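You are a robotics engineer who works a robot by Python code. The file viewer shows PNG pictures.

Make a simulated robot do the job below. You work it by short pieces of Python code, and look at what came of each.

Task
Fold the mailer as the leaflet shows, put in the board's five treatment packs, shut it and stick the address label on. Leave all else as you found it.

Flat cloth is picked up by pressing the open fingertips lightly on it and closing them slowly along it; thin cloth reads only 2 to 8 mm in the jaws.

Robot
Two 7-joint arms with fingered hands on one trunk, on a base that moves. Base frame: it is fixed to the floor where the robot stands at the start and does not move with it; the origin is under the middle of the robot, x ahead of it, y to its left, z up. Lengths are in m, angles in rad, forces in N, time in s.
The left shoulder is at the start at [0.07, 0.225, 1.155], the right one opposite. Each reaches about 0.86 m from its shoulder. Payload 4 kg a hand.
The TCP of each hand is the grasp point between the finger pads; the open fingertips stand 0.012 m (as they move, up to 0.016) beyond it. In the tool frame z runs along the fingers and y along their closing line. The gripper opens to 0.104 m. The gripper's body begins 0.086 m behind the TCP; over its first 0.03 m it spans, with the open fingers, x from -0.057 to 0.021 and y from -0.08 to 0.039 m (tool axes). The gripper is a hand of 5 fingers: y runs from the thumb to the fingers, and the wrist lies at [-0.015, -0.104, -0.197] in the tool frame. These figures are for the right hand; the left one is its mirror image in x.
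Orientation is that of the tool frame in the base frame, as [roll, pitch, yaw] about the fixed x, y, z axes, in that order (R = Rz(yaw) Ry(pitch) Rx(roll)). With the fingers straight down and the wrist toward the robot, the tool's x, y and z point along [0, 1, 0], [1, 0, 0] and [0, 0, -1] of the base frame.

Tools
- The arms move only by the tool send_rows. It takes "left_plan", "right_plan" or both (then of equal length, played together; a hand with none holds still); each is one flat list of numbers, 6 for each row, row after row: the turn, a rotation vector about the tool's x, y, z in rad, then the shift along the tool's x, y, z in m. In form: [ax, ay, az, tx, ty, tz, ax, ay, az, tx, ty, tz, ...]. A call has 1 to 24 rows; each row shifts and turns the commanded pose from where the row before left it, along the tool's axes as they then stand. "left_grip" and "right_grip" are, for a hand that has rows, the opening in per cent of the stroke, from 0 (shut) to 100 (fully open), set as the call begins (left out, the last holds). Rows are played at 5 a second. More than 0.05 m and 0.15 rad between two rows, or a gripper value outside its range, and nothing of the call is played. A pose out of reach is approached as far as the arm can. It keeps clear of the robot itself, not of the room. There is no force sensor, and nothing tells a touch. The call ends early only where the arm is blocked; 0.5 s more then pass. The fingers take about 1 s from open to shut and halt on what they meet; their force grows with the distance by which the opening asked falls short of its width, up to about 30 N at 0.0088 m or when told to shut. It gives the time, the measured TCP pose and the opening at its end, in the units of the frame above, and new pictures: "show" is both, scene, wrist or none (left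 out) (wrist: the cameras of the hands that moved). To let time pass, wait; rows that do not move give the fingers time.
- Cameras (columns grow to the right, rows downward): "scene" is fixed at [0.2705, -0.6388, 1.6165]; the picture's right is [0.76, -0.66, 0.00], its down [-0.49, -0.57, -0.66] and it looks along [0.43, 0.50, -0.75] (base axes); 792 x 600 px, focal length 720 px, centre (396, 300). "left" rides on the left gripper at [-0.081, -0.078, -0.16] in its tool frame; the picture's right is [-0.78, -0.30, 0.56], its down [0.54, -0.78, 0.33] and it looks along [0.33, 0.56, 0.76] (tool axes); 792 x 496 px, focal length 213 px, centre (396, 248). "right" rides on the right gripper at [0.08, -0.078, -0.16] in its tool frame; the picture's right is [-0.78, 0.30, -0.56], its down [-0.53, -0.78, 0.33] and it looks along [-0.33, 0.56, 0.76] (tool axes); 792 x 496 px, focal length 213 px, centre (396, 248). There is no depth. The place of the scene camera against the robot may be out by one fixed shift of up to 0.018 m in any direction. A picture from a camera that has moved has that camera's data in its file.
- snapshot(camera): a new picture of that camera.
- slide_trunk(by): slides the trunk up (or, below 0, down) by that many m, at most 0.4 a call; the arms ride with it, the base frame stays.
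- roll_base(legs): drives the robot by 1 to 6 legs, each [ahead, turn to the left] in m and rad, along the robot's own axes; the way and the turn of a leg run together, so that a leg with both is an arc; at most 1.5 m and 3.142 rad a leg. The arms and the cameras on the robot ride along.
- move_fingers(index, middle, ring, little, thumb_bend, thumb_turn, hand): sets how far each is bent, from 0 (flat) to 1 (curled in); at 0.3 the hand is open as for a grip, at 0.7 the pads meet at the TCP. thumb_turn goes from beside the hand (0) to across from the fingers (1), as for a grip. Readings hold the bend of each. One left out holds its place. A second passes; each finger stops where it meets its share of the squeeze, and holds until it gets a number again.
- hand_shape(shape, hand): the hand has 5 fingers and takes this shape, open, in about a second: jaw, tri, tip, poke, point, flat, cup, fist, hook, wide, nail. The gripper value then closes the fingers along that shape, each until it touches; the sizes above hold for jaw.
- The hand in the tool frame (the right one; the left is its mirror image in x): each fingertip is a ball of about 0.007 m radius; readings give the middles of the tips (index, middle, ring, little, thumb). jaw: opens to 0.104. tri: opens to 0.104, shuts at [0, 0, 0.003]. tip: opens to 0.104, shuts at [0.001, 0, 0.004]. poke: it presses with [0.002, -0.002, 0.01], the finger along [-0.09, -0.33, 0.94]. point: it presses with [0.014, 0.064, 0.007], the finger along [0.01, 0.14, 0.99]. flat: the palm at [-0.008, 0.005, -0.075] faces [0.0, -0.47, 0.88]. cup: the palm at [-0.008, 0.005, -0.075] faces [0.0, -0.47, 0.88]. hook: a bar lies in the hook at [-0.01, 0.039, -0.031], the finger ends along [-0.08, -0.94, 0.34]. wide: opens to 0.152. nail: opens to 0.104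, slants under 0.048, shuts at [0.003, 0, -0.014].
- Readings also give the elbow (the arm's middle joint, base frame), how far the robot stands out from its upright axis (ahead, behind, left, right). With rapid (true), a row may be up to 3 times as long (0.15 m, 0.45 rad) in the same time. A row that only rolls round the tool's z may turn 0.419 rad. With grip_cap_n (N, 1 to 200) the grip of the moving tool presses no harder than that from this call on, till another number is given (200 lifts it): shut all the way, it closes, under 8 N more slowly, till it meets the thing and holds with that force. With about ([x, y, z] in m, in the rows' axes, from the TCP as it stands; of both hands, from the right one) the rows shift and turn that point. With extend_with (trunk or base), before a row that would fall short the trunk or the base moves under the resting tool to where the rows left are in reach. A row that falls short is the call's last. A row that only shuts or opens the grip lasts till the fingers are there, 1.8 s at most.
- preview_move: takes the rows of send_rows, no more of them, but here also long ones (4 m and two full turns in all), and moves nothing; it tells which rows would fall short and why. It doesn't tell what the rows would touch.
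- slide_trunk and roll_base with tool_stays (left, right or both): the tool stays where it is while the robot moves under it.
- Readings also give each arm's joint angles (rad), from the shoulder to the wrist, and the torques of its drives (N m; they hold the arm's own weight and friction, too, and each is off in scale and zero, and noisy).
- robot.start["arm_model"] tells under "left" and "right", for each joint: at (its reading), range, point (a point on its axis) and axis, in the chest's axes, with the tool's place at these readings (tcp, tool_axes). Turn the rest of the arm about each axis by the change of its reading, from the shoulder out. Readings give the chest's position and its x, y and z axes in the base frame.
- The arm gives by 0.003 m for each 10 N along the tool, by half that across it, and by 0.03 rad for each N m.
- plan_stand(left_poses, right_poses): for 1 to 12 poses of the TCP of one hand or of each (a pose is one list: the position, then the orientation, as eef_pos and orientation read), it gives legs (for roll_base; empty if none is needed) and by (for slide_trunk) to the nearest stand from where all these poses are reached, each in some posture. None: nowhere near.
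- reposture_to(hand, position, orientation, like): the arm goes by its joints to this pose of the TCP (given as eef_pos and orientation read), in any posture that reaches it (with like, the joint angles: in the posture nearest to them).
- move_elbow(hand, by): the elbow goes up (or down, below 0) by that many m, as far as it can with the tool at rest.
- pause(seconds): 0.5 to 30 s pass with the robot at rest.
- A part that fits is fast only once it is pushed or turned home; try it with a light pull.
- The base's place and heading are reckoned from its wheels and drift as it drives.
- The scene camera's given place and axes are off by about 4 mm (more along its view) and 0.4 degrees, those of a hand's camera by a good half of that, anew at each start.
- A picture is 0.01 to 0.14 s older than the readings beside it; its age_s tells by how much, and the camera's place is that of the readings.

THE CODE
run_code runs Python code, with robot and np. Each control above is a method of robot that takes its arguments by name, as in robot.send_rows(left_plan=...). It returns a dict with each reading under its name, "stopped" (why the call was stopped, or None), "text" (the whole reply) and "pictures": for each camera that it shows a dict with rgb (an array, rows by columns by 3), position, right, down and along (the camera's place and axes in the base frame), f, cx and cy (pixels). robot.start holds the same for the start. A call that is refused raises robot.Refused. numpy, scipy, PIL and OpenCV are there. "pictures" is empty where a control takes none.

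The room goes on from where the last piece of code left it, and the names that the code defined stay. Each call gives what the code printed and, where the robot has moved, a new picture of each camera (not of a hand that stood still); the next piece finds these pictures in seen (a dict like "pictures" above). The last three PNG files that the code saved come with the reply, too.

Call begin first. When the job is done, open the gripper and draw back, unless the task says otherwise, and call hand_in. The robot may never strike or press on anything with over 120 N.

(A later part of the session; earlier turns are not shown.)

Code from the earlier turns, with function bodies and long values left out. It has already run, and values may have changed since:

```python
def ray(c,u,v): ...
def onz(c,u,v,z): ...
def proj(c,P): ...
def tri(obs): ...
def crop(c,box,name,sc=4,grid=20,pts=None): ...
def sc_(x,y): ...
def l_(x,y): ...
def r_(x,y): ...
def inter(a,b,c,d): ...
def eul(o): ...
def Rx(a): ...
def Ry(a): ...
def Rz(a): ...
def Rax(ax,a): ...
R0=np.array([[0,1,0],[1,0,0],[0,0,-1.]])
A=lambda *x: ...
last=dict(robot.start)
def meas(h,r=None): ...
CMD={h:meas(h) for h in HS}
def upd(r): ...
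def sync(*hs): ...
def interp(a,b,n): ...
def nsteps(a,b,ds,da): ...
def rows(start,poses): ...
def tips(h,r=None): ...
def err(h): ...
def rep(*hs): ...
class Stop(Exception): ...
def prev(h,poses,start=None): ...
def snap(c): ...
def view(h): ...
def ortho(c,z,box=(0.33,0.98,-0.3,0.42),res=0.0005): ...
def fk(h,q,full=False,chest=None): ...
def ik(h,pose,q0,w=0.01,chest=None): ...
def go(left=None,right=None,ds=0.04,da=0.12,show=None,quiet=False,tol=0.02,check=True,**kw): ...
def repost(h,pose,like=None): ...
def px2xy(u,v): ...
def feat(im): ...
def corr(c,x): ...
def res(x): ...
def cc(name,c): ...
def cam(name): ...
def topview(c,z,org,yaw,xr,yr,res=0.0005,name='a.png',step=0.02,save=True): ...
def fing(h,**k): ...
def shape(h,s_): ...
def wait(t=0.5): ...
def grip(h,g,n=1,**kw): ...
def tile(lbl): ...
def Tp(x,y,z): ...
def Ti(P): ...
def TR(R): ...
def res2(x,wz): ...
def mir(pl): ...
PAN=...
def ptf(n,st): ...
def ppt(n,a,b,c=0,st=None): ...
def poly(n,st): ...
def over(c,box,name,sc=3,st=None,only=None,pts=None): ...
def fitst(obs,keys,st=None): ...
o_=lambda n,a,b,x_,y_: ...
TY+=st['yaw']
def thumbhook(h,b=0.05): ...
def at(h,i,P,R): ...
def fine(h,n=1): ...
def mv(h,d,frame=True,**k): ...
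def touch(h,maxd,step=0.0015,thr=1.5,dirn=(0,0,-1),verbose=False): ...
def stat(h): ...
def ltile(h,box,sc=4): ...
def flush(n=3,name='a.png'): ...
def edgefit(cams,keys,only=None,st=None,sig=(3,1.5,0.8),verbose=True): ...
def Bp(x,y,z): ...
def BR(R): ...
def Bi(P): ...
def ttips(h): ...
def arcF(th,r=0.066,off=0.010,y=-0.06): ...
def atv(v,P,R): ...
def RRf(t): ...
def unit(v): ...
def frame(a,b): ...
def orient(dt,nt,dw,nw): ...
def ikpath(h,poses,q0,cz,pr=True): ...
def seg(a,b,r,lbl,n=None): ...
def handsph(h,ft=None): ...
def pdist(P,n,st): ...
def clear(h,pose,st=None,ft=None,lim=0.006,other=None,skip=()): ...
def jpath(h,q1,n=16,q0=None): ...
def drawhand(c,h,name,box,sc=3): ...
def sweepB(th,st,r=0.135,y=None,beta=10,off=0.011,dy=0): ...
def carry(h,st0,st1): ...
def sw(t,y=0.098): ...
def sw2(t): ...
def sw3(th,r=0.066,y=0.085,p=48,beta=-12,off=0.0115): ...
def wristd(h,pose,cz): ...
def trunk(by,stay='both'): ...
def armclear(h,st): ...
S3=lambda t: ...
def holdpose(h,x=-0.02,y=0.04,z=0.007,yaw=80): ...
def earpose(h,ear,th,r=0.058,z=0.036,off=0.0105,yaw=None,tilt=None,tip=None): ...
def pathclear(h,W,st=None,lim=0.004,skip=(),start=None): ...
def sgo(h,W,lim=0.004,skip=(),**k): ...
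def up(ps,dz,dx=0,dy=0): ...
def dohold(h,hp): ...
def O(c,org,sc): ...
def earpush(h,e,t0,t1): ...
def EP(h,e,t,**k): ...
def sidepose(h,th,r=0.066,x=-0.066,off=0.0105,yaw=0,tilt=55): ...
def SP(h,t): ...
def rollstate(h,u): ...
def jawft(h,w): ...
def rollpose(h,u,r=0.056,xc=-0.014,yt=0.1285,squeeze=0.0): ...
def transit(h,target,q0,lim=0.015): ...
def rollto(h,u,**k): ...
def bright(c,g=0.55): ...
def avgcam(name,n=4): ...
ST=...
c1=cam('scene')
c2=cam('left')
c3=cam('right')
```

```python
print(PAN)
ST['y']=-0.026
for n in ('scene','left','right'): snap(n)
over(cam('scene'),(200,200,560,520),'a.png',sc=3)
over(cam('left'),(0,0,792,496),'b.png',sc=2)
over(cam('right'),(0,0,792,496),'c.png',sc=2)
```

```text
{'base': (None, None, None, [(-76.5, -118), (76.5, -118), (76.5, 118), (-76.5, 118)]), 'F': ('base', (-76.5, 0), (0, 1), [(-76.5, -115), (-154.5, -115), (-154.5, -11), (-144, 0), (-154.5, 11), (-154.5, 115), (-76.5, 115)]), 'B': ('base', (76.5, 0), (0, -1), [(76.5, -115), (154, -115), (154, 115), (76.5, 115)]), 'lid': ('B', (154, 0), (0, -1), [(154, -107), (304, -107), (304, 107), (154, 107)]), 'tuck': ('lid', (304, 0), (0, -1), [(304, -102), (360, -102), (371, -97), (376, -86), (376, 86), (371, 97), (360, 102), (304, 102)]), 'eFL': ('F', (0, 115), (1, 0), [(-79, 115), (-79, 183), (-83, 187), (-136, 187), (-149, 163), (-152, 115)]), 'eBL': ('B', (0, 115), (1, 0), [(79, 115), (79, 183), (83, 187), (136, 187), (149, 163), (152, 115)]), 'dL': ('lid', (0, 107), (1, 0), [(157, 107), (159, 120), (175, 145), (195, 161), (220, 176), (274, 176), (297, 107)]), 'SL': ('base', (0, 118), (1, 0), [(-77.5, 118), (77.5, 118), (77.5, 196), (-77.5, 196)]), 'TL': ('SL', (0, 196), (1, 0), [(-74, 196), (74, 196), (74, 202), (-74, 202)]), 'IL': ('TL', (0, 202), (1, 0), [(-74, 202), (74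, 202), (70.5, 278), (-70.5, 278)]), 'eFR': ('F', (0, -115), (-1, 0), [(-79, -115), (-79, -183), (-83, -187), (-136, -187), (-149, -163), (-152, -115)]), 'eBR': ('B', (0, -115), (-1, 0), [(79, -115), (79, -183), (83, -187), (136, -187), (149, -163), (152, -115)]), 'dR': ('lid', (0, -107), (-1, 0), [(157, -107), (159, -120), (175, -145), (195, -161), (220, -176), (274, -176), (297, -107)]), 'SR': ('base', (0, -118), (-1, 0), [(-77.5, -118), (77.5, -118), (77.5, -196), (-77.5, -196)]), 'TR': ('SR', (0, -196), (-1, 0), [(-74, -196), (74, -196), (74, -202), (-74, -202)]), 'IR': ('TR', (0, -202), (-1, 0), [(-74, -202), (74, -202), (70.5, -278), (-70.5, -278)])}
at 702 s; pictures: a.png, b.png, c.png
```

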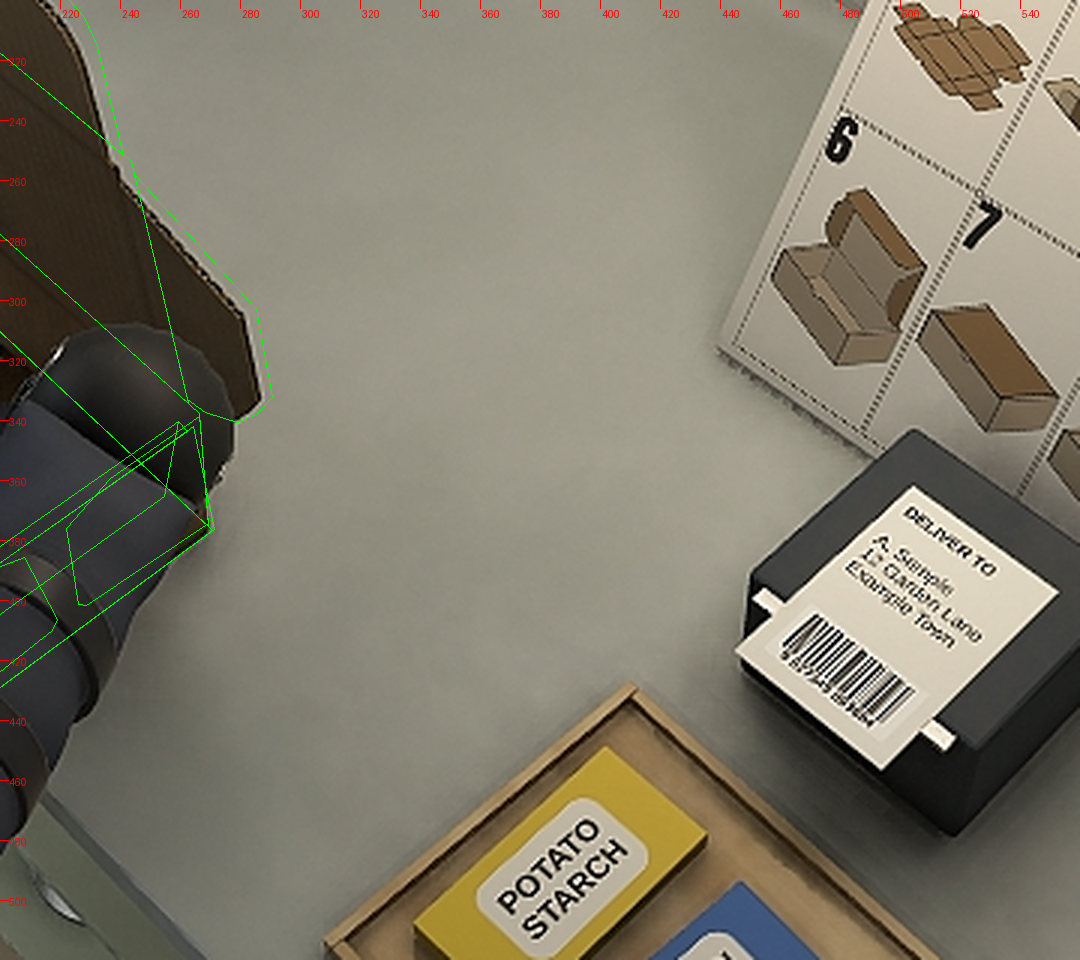

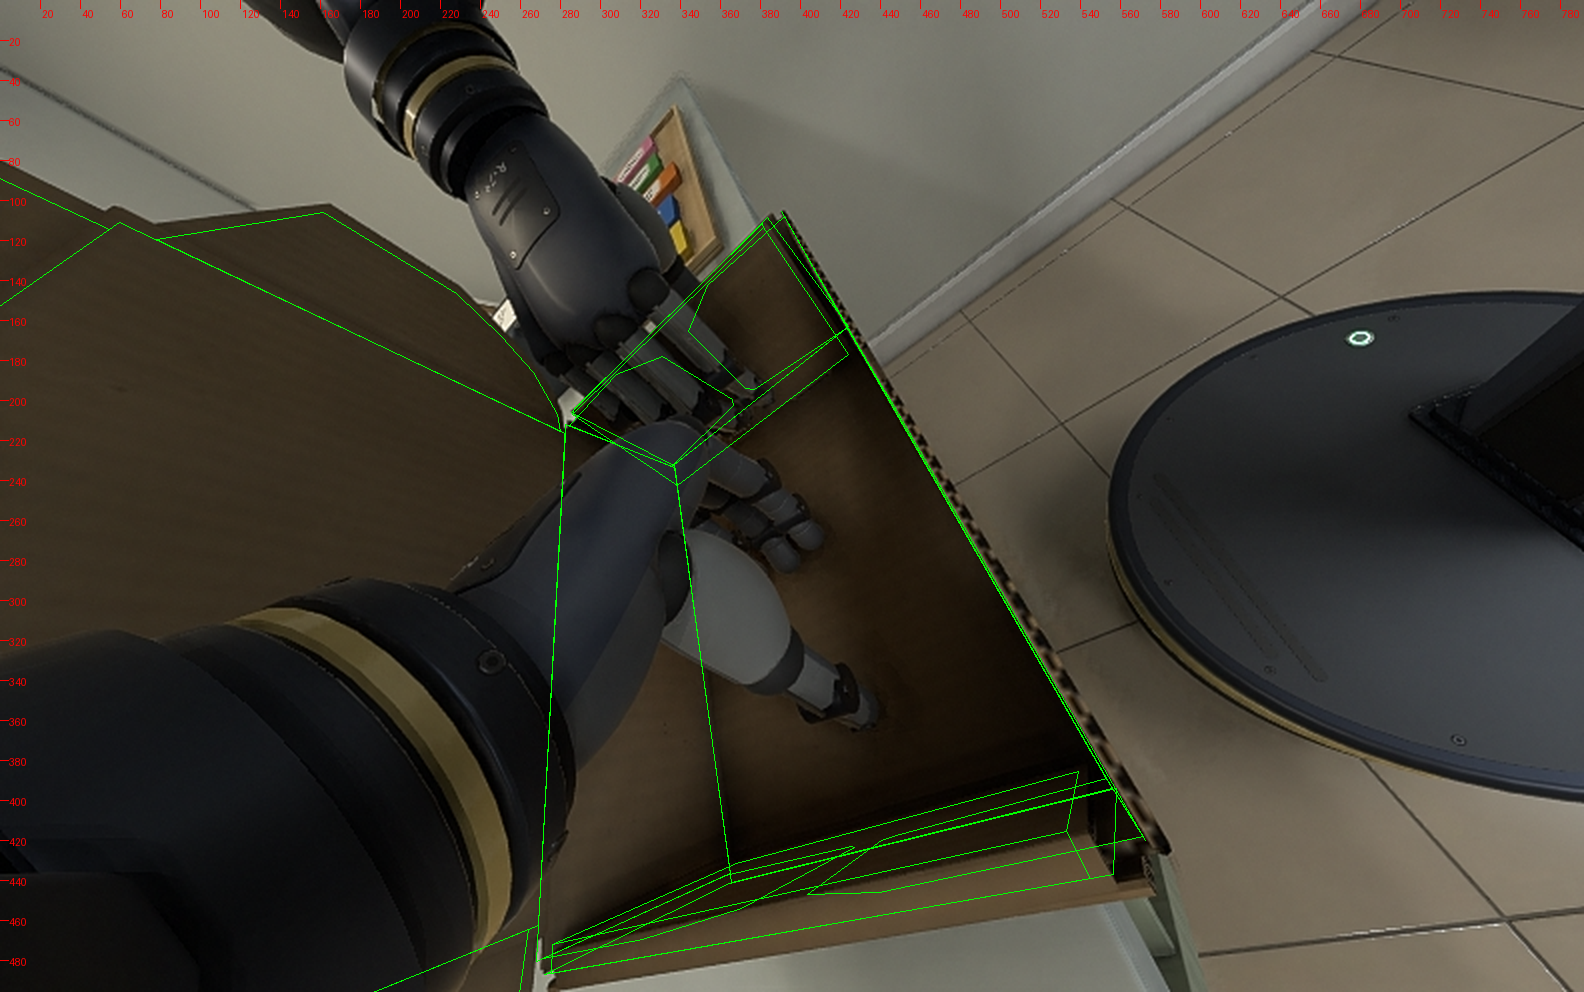

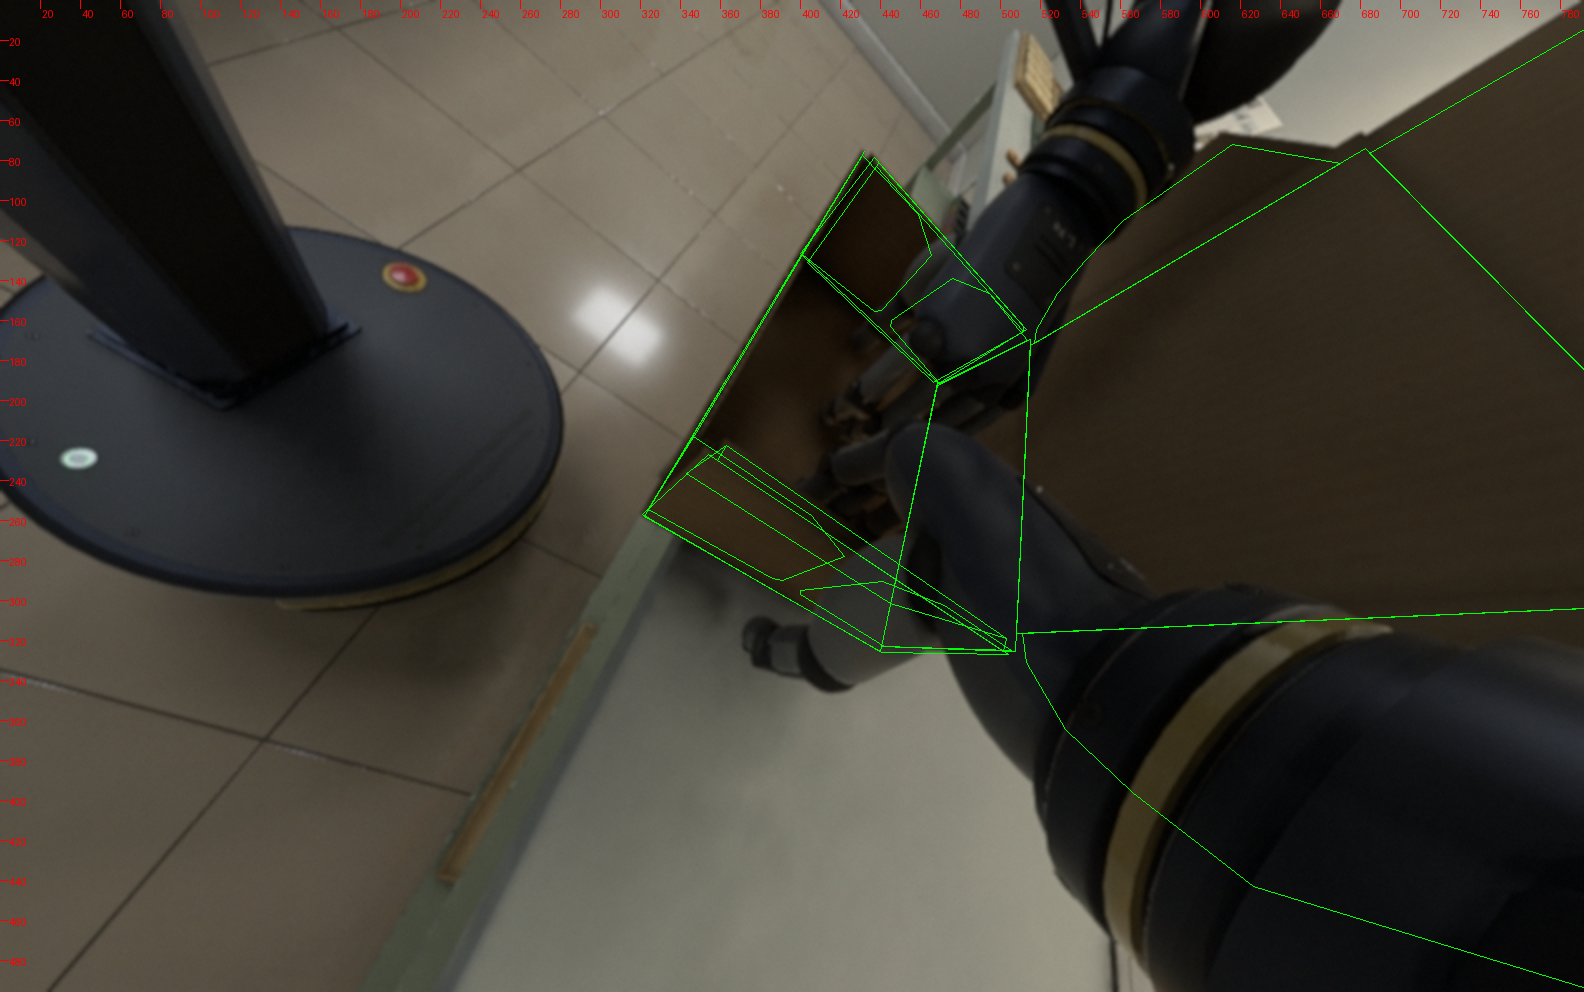

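```python
c=avgcam('left') if True else None
print(type(c))
crop(bright(c,2.2),(270,90,450,250),'a.png',sc=6)
for h in ('left','right'): print(ttips(h)); print(Bi(CMD[h][0])*1000, Bi(meas(h)[0])*1000)
print(last['right_gripper_width'])
```

```text
<class 'dict'>
[[-13.6  -0.5   9.9]
 [  3.6   5.   11.1]
 [ 19.9   5.5  16.5]
 [ 33.2   5.2  28.5]
 [-10.3  75.8  12.3]]
[-14.9093  19.7304   6.5   ] [-8.5412 17.0761 15.7   ]
[[ -17.4  -90.9   23.6]
 [  -1.2  -89.3   22.2]
 [  15.5  -89.5   28.2]
 [  30.8  -87.2   39.4]
 [ -12.2 -147.    27.9]]
[ -13.9218 -121.6297   29.4466] [ -12.4389 -118.0009   28.8   ]
0.0424
at 702 s; pictures: a.png
```

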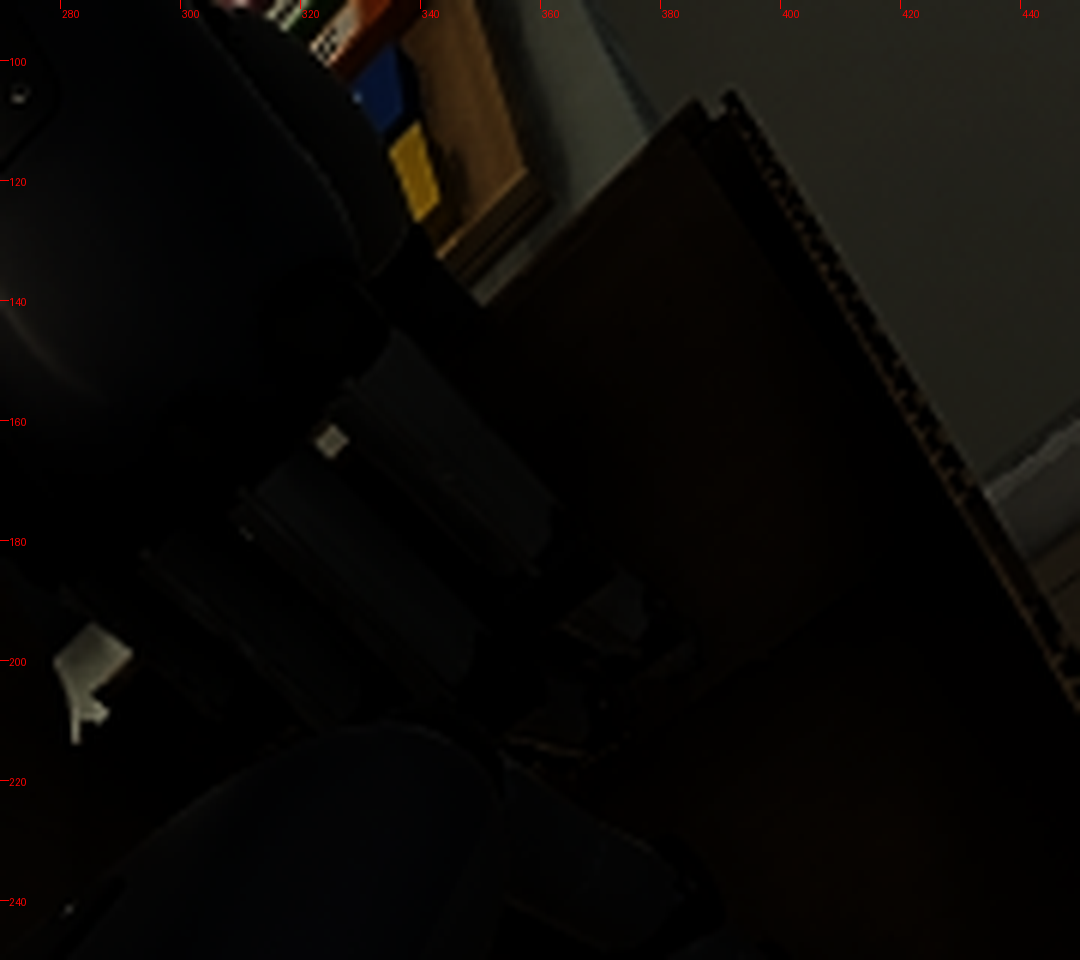

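```python
h='right'
p,R=CMD[h]
go(right=(Bp(-0.014,-0.1135,0.030),R),ds=0.004,quiet=True); stat(h)
fine(h); stat(h)
for g in (30,22,15,8,0):
    grip(h,g,n=3); print(g,last['right_gripper_width'],end=' '); stat(h)
c=avgcam('left'); crop(bright(c,0.5),(270,90,450,250),'a.png',sc=6)
```

```text
right tips [[-19.2, -83.5, 26.7], [-14.3, -139.6, 31.0]] err [-0.4  2.9  1.9] [-0.1 -0.1 -0.2] tq [10.69, 1.98, 2.45, 3.91, 0.38, -0.12, -0.06]
right tips [[-18.6, -86.7, 23.7], [-13.5, -142.9, 28.0]] err [ 0.3 -0.4 -1.1] [-0.1 -0.1  0. ] tq [12.46, 3.15, 3.33, 3.62, 0.09, 0.06, -0.13]
30 0.031 right tips [[-18.0, -90.2, 25.2], [-13.0, -137.2, 27.6]] err [ 1.1  0.3 -0.4] [-0.1 -0.1  0. ] tq [11.4, 3.51, 3.02, 2.77, -0.12, 0.04, -0.17]
22 0.0216 right tips [[-18.4, -94.8, 24.2], [-11.9, -133.1, 28.5]] err [ 2.2 -0.1 -0.4] [-0.1 -0.1 -0. ] tq [11.23, 2.79, 3.34, 4.05, 0.49, -0.07, -0.14]
15 0.016 right tips [[-20.5, -96.2, 25.8], [-14.2, -122.6, 29.8]] err [0.4 1.2 0.7] [ 0.  -0.1  0.1] tq [12.25, 2.98, 3.14, 3.17, 0.03, -0.15, -0.07]
8 0.0112 right tips [[-20.5, -103.0, 25.4], [-15.3, -121.8, 30.0]] err [-0.7 -1.7  0. ] [0.  0.1 0.1] tq [11.93, 1.08, 3.03, 4.35, 0.57, 0.25, -0.05]
0 0.0098 right tips [[-17.1, -102.5, 26.7], [-14.9, -120.6, 29.3]] err [-1.  -1.3 -0.2] [0.  0.1 0.3] tq [13.72, 2.02, 4.26, 4.38, 0.25, 1.03, -0.09]
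at 713 s; pictures: scene, right, left, a.png
```

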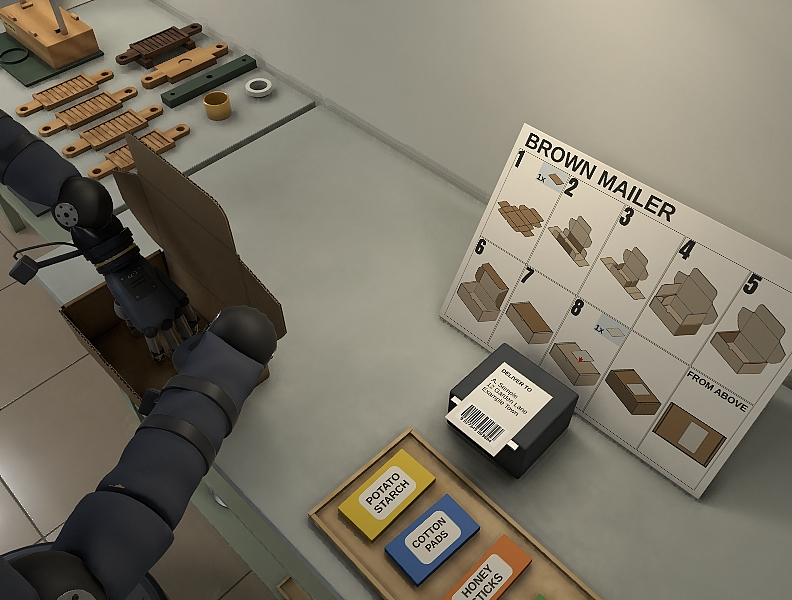

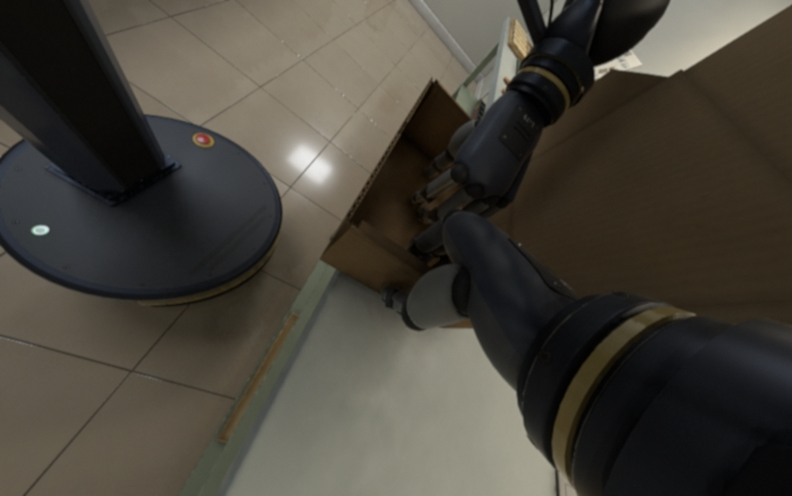

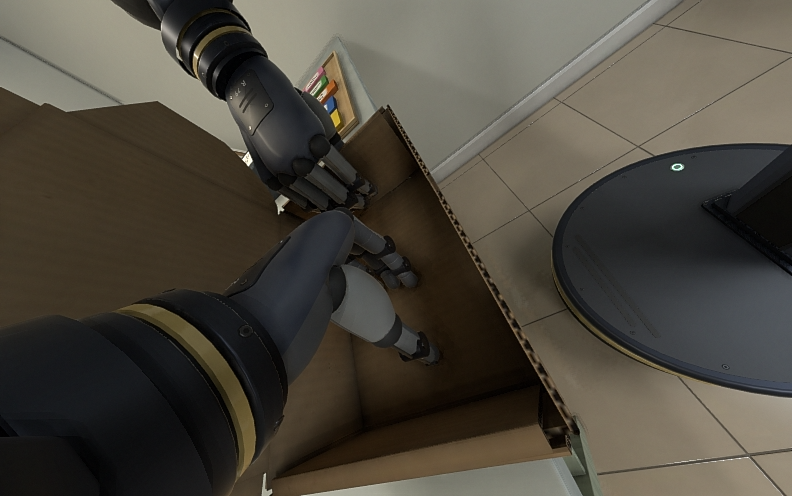

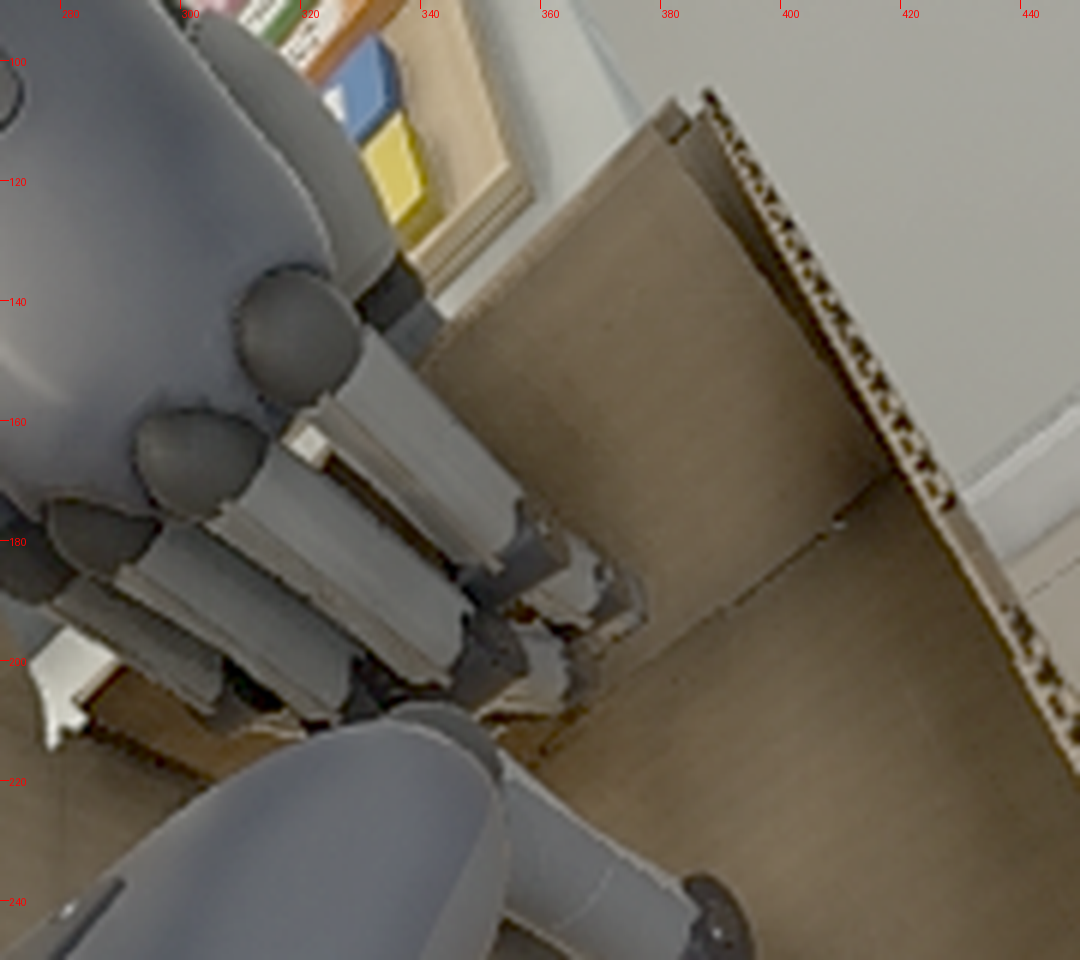

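```python
grip(h,20,n=3); print(last['right_gripper_width'],end=' '); stat(h)
grip(h,60,n=5); print(last['right_gripper_width'],end=' '); stat(h)
wait(1.5)
c=avgcam('left'); crop(bright(c,0.5),(270,90,450,250),'a.png',sc=6)
c=avgcam('right'); crop(bright(c,0.5),(300,190,520,360),'b.png',sc=5)
```

```text
0.0233 right tips [[-19.6, -97.8, 25.5], [-12.2, -133.5, 28.8]] err [ 0.7 -2.   0.4] [-0.1 -0.1 -0.2] tq [11.43, 1.99, 2.63, 4.15, 0.54, 0.07, -0.11]
0.0607 right tips [[-19.7, -77.4, 24.1], [-13.6, -154.3, 29.8]] err [ 0.2 -1.9  0.6] [-0.1 -0.1 -0.2] tq [11.59, 1.54, 2.69, 4.04, 0.55, 0.09, -0.08]
at 719 s; pictures: scene, right, a.png, b.png
```

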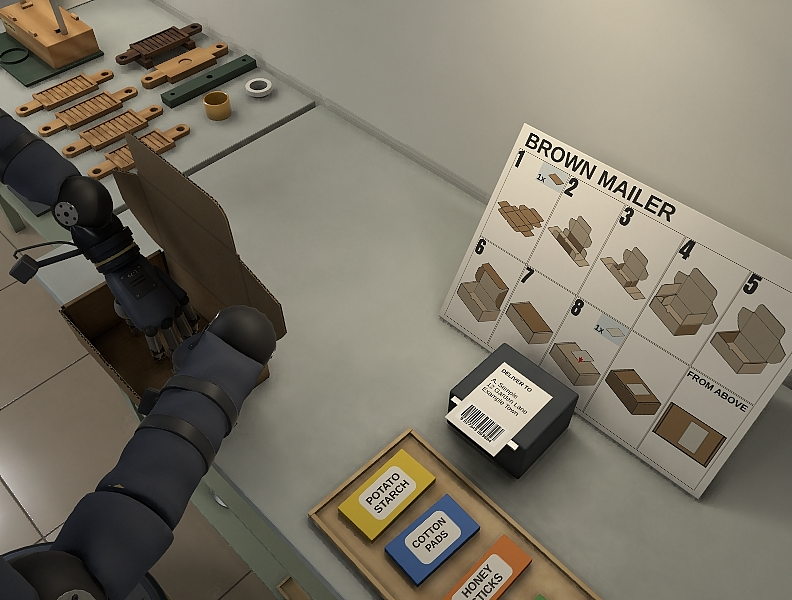

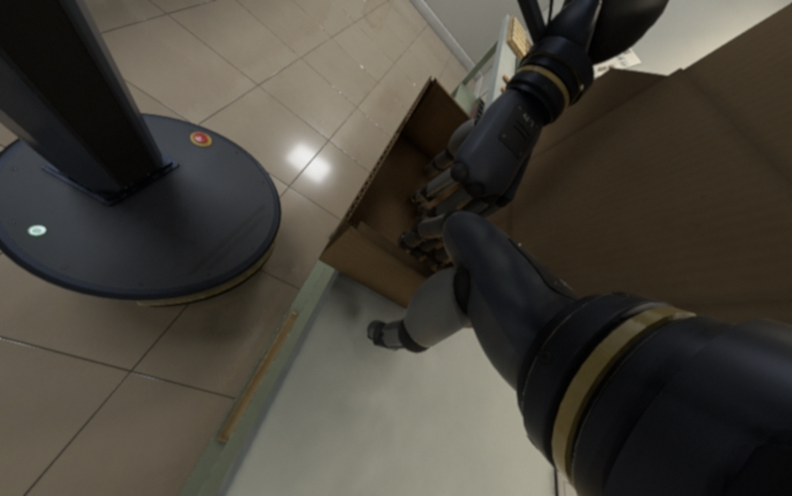

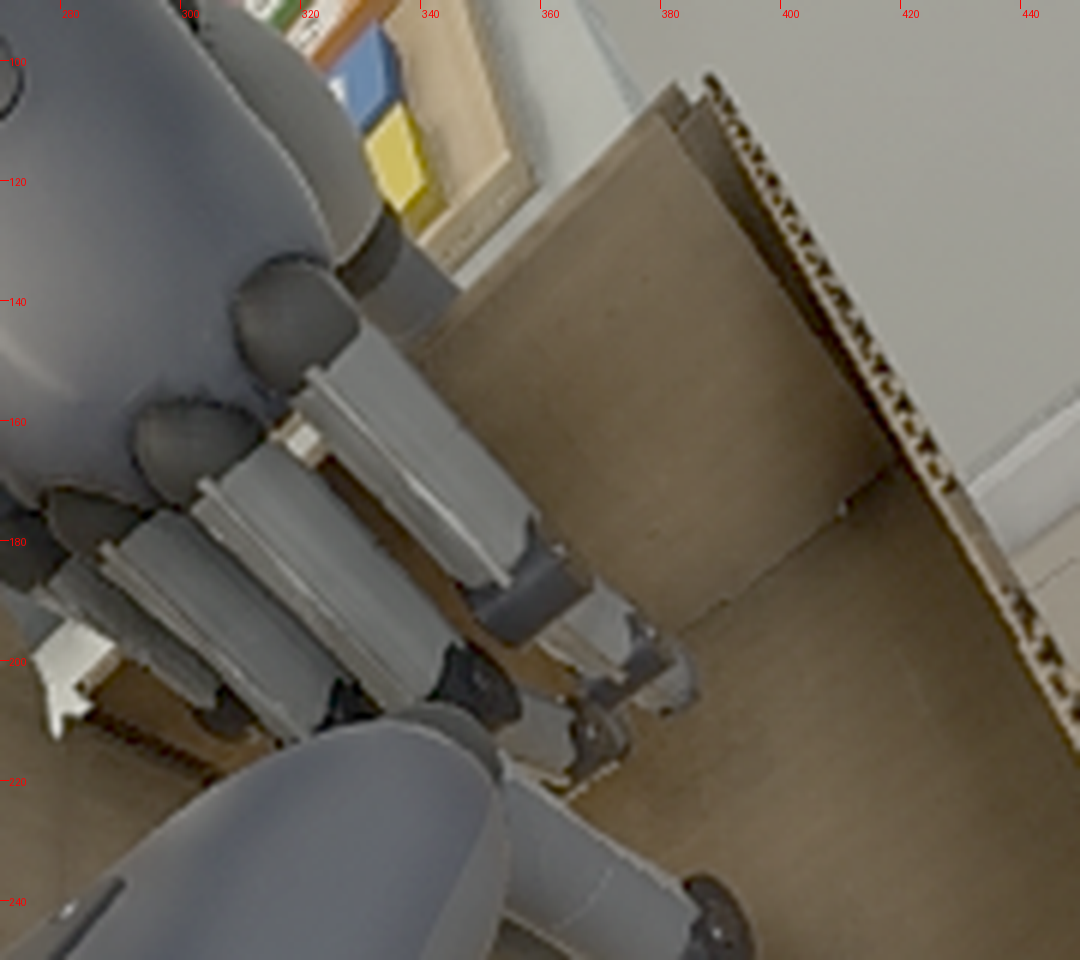

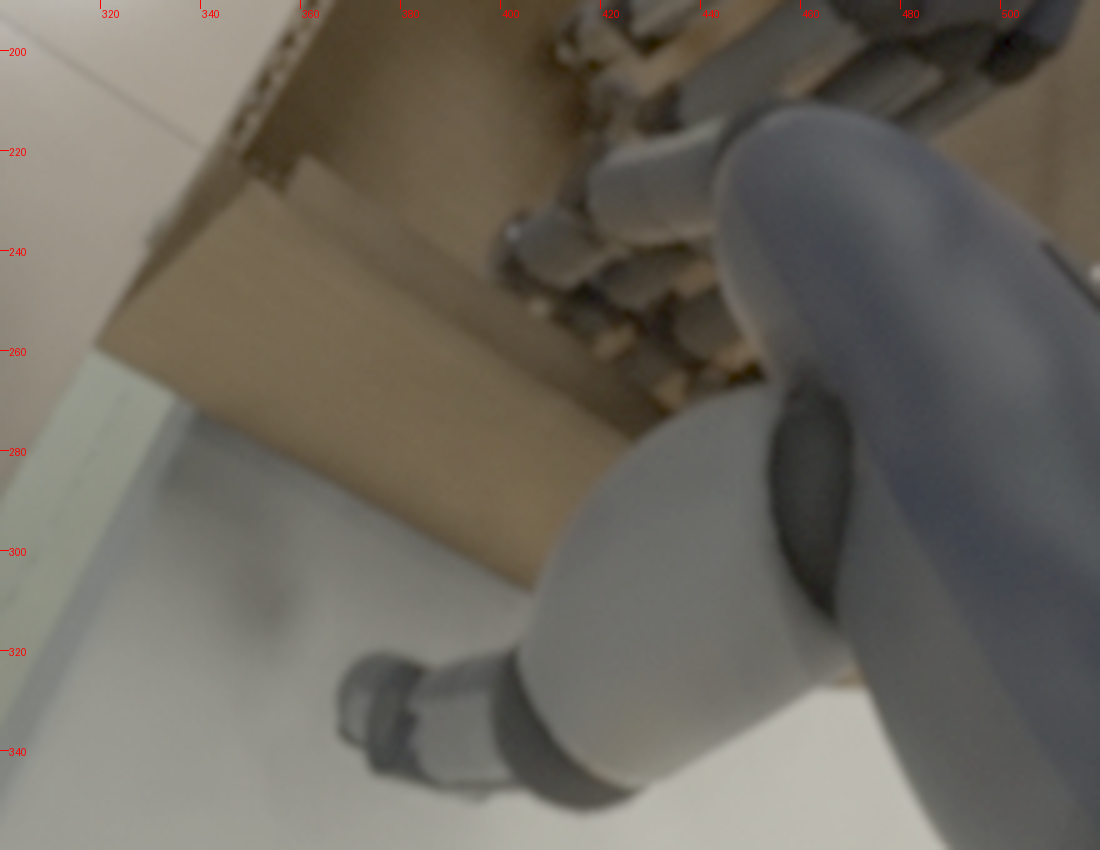

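```python
ST.update(SR=90,TR=90,IR=90)
mv('right',(0,0.002,0),quiet=True)
grip('right',8,n=5); print(last['right_gripper_width']); stat('right')
go(left=up(CMD['left'],0.02),ds=0.008,quiet=True); stat('left')
go(left=up(CMD['left'],0.10),ds=0.02,quiet=True); stat('left')
print(last['left_joint angles'] if 'left_joint angles' in last else list(last))
```

```text
0.009
right tips [[-19.1, -101.7, 24.6], [-12.3, -121.5, 27.7]] err [ 1.2  0.1 -0.5] [-0.  -0.1  0.2] tq [11.72, 3.55, 2.98, 3.67, 0.08, -0.19, 0.0]
left tips [[-20.3, 17.4, 24.2], [-13.6, 78.7, 23.8]] err [ 2.8  0.2 -0.4] [-0.1 -0.4 -0. ] tq [15.01, 1.53, 5.17, 2.96, 0.04, 0.75, -0.02]
left tips [[-20.9, 19.4, 125.9], [-14.2, 80.8, 125.5]] err [2.2 2.2 1.3] [-0.1 -0.4  0.1] tq [15.12, 1.12, 6.24, 2.75, 0.05, 0.79, -0.09]
[1.119, 0.641, -1.735, 1.766, 1.337, -0.611, -0.372]
at 725 s; pictures: scene, right, left
```

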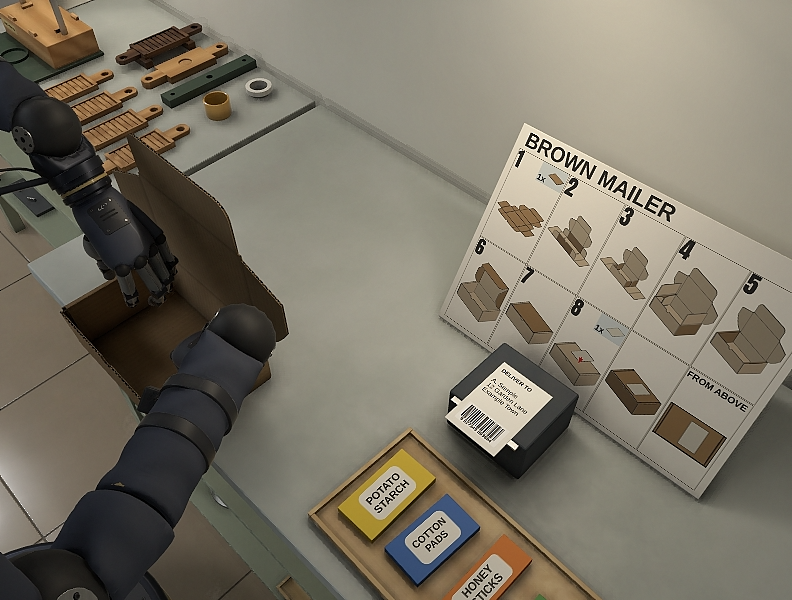

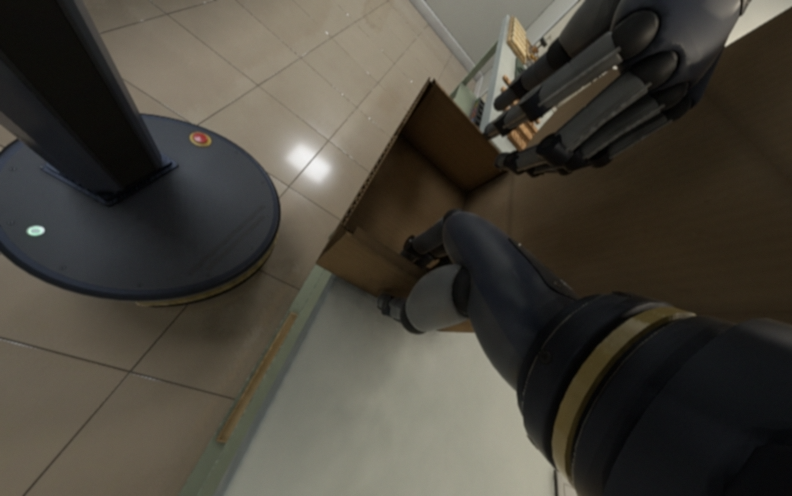

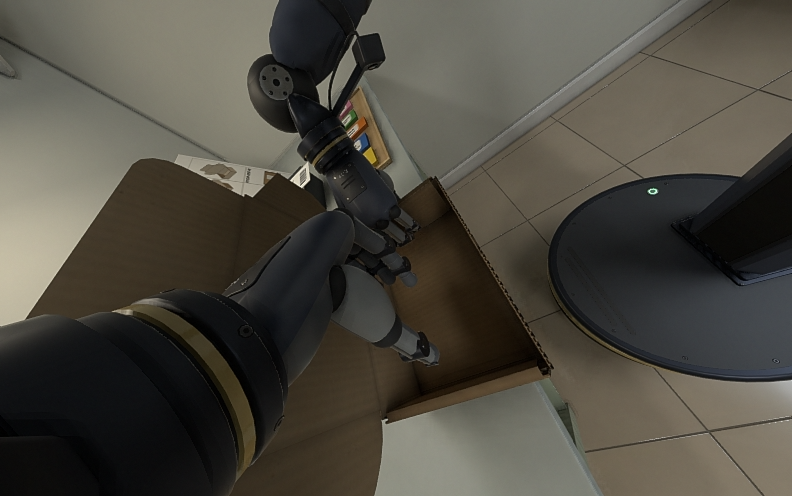

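```python
shape('left','jaw'); grip('left',55,n=5); wait(1)
RL=BR(Rz(-90)@Ry(3)@R0)
pl=(Bp(-0.014,0.1125,0.030),RL)
print(clear('left',pl,lim=0.01)); print(clear('left',up(pl,0.1),lim=0.01))
sgo('left',[up(pl,0.1),up(pl,0.0)],ds=0.02); fine('left'); stat('left')
for g in (30,20,12,5,0):
    grip('left',g,n=3); print(g,last['left_gripper_width'],end=' '); stat('left')
```

```text
{}
{}
left tips [[-17.5, 76.6, 25.2], [-12.0, 147.9, 29.8]] err [ 2.3 -0.2  1. ] [-0.  -0.2 -0. ] tq [14.33, 3.33, 5.14, 2.92, 0.05, 0.53, 0.02]
30 0.028 left tips [[-17.3, 89.8, 26.1], [-12.5, 135.5, 29.7]] err [2.4 0.  1. ] [-0.  -0.1  0.1] tq [13.55, 2.78, 5.0, 2.91, 0.06, 0.66, -0.07]
20 0.0218 left tips [[-18.2, 96.1, 25.8], [-11.7, 131.8, 29.3]] err [ 2.4 -0.2  1.1] [-0.  -0.1  0.1] tq [14.11, 2.59, 4.75, 2.5, 0.03, 0.64, 0.05]
12 0.0145 left tips [[-17.5, 103.0, 27.0], [-12.0, 123.5, 29.0]] err [2.4 1.8 0.1] [ 0.1 -0.3 -0. ] tq [14.86, 1.29, 5.99, 4.02, 0.19, 1.08, 0.04]
5 0.0091 left tips [[-17.4, 104.6, 27.4], [-13.0, 124.4, 29.0]] err [2.  2.1 0.6] [ 0.1 -0.3 -0.1] tq [13.84, 1.13, 5.7, 3.81, 0.16, 1.39, 0.14]
0 0.0082 left tips [[-20.4, 106.5, 26.8], [-13.0, 123.6, 28.4]] err [2.4 2.1 0.5] [ 0.1 -0.3 -0.1] tq [14.07, 0.18, 5.89, 3.84, 0.28, 1.22, 0.09]
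at 739 s; pictures: scene, left
```

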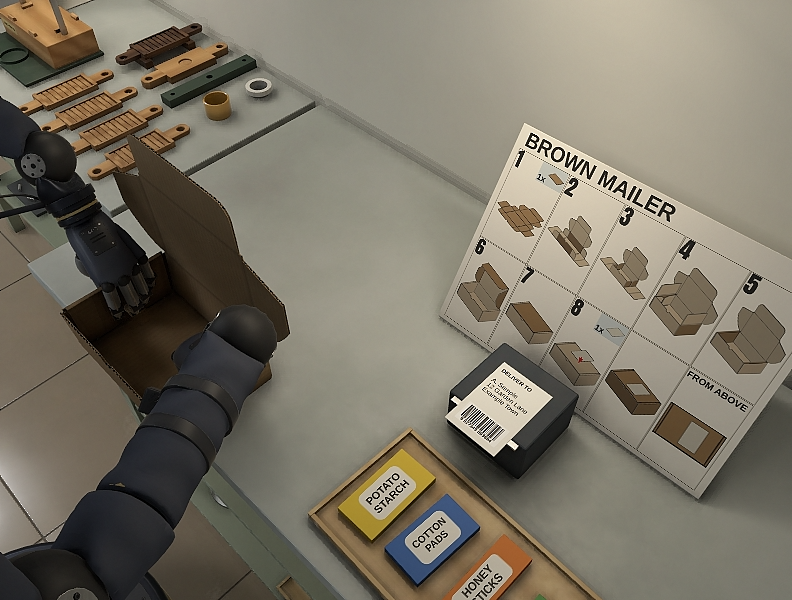

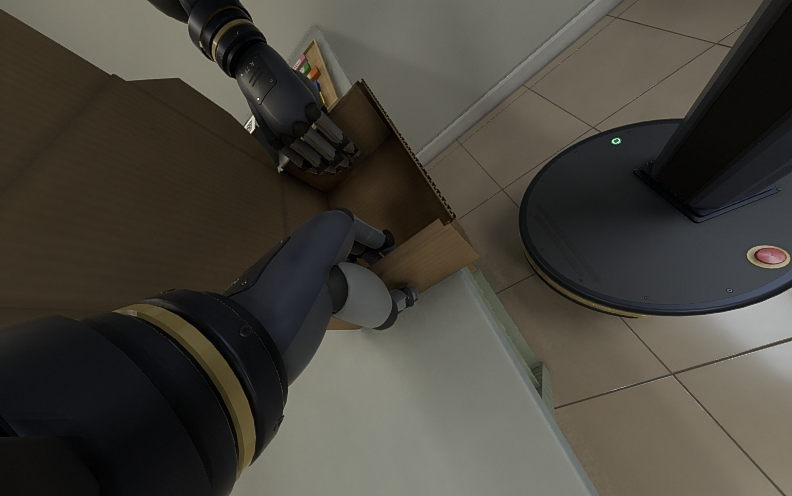

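```python
grip('left',5,n=2); sync('left','right')
def both(d,**k):
    return go(**{h:(CMD[h][0]+Rz(TY)@A(*d),CMD[h][1]) for h in ('left','right')},quiet=True,**k)
z0={h:meas(h)[0][2] for h in ('left','right')}
both((0,0,0.004),ds=0.002)
both((0.04,0,0),ds=0.006)
both((0,0,-0.004),ds=0.002)
ST['x']+=0.04
for h in ('left','right'): stat(h); print(meas(h)[0][2]-z0[h])
r=upd(robot.send_rows(left_plan=[0.0]*30,right_plan=[0.0]*30,left_grip=55,right_grip=55))
wait(0.6)
go(left=up(CMD['left'],0.10),right=up(CMD['right'],0.10),ds=0.02,quiet=True)
over(cam('left'),(0,0,792,496),'b.png',sc=2)
over(cam('right'),(0,0,792,496),'c.png',sc=2)
```

```text
left tips [[-20.4, 104.1, 28.2], [-15.3, 123.7, 30.8]] err [-1.5 -0.6 -0.7] [0. 0. 0.] tq [15.05, 0.79, 6.21, 4.31, 0.36, 1.2, 0.07]
-0.0006999999999999229
right tips [[-16.7, -103.3, 25.6], [-10.1, -125.9, 27.8]] err [1.3 0.4 0.3] [0. 0. 0.] tq [12.53, -2.11, 1.61, 4.8, 1.25, 0.33, -0.04]
0.000300000000000078
at 748 s; pictures: scene, right, left, b.png, c.png
```

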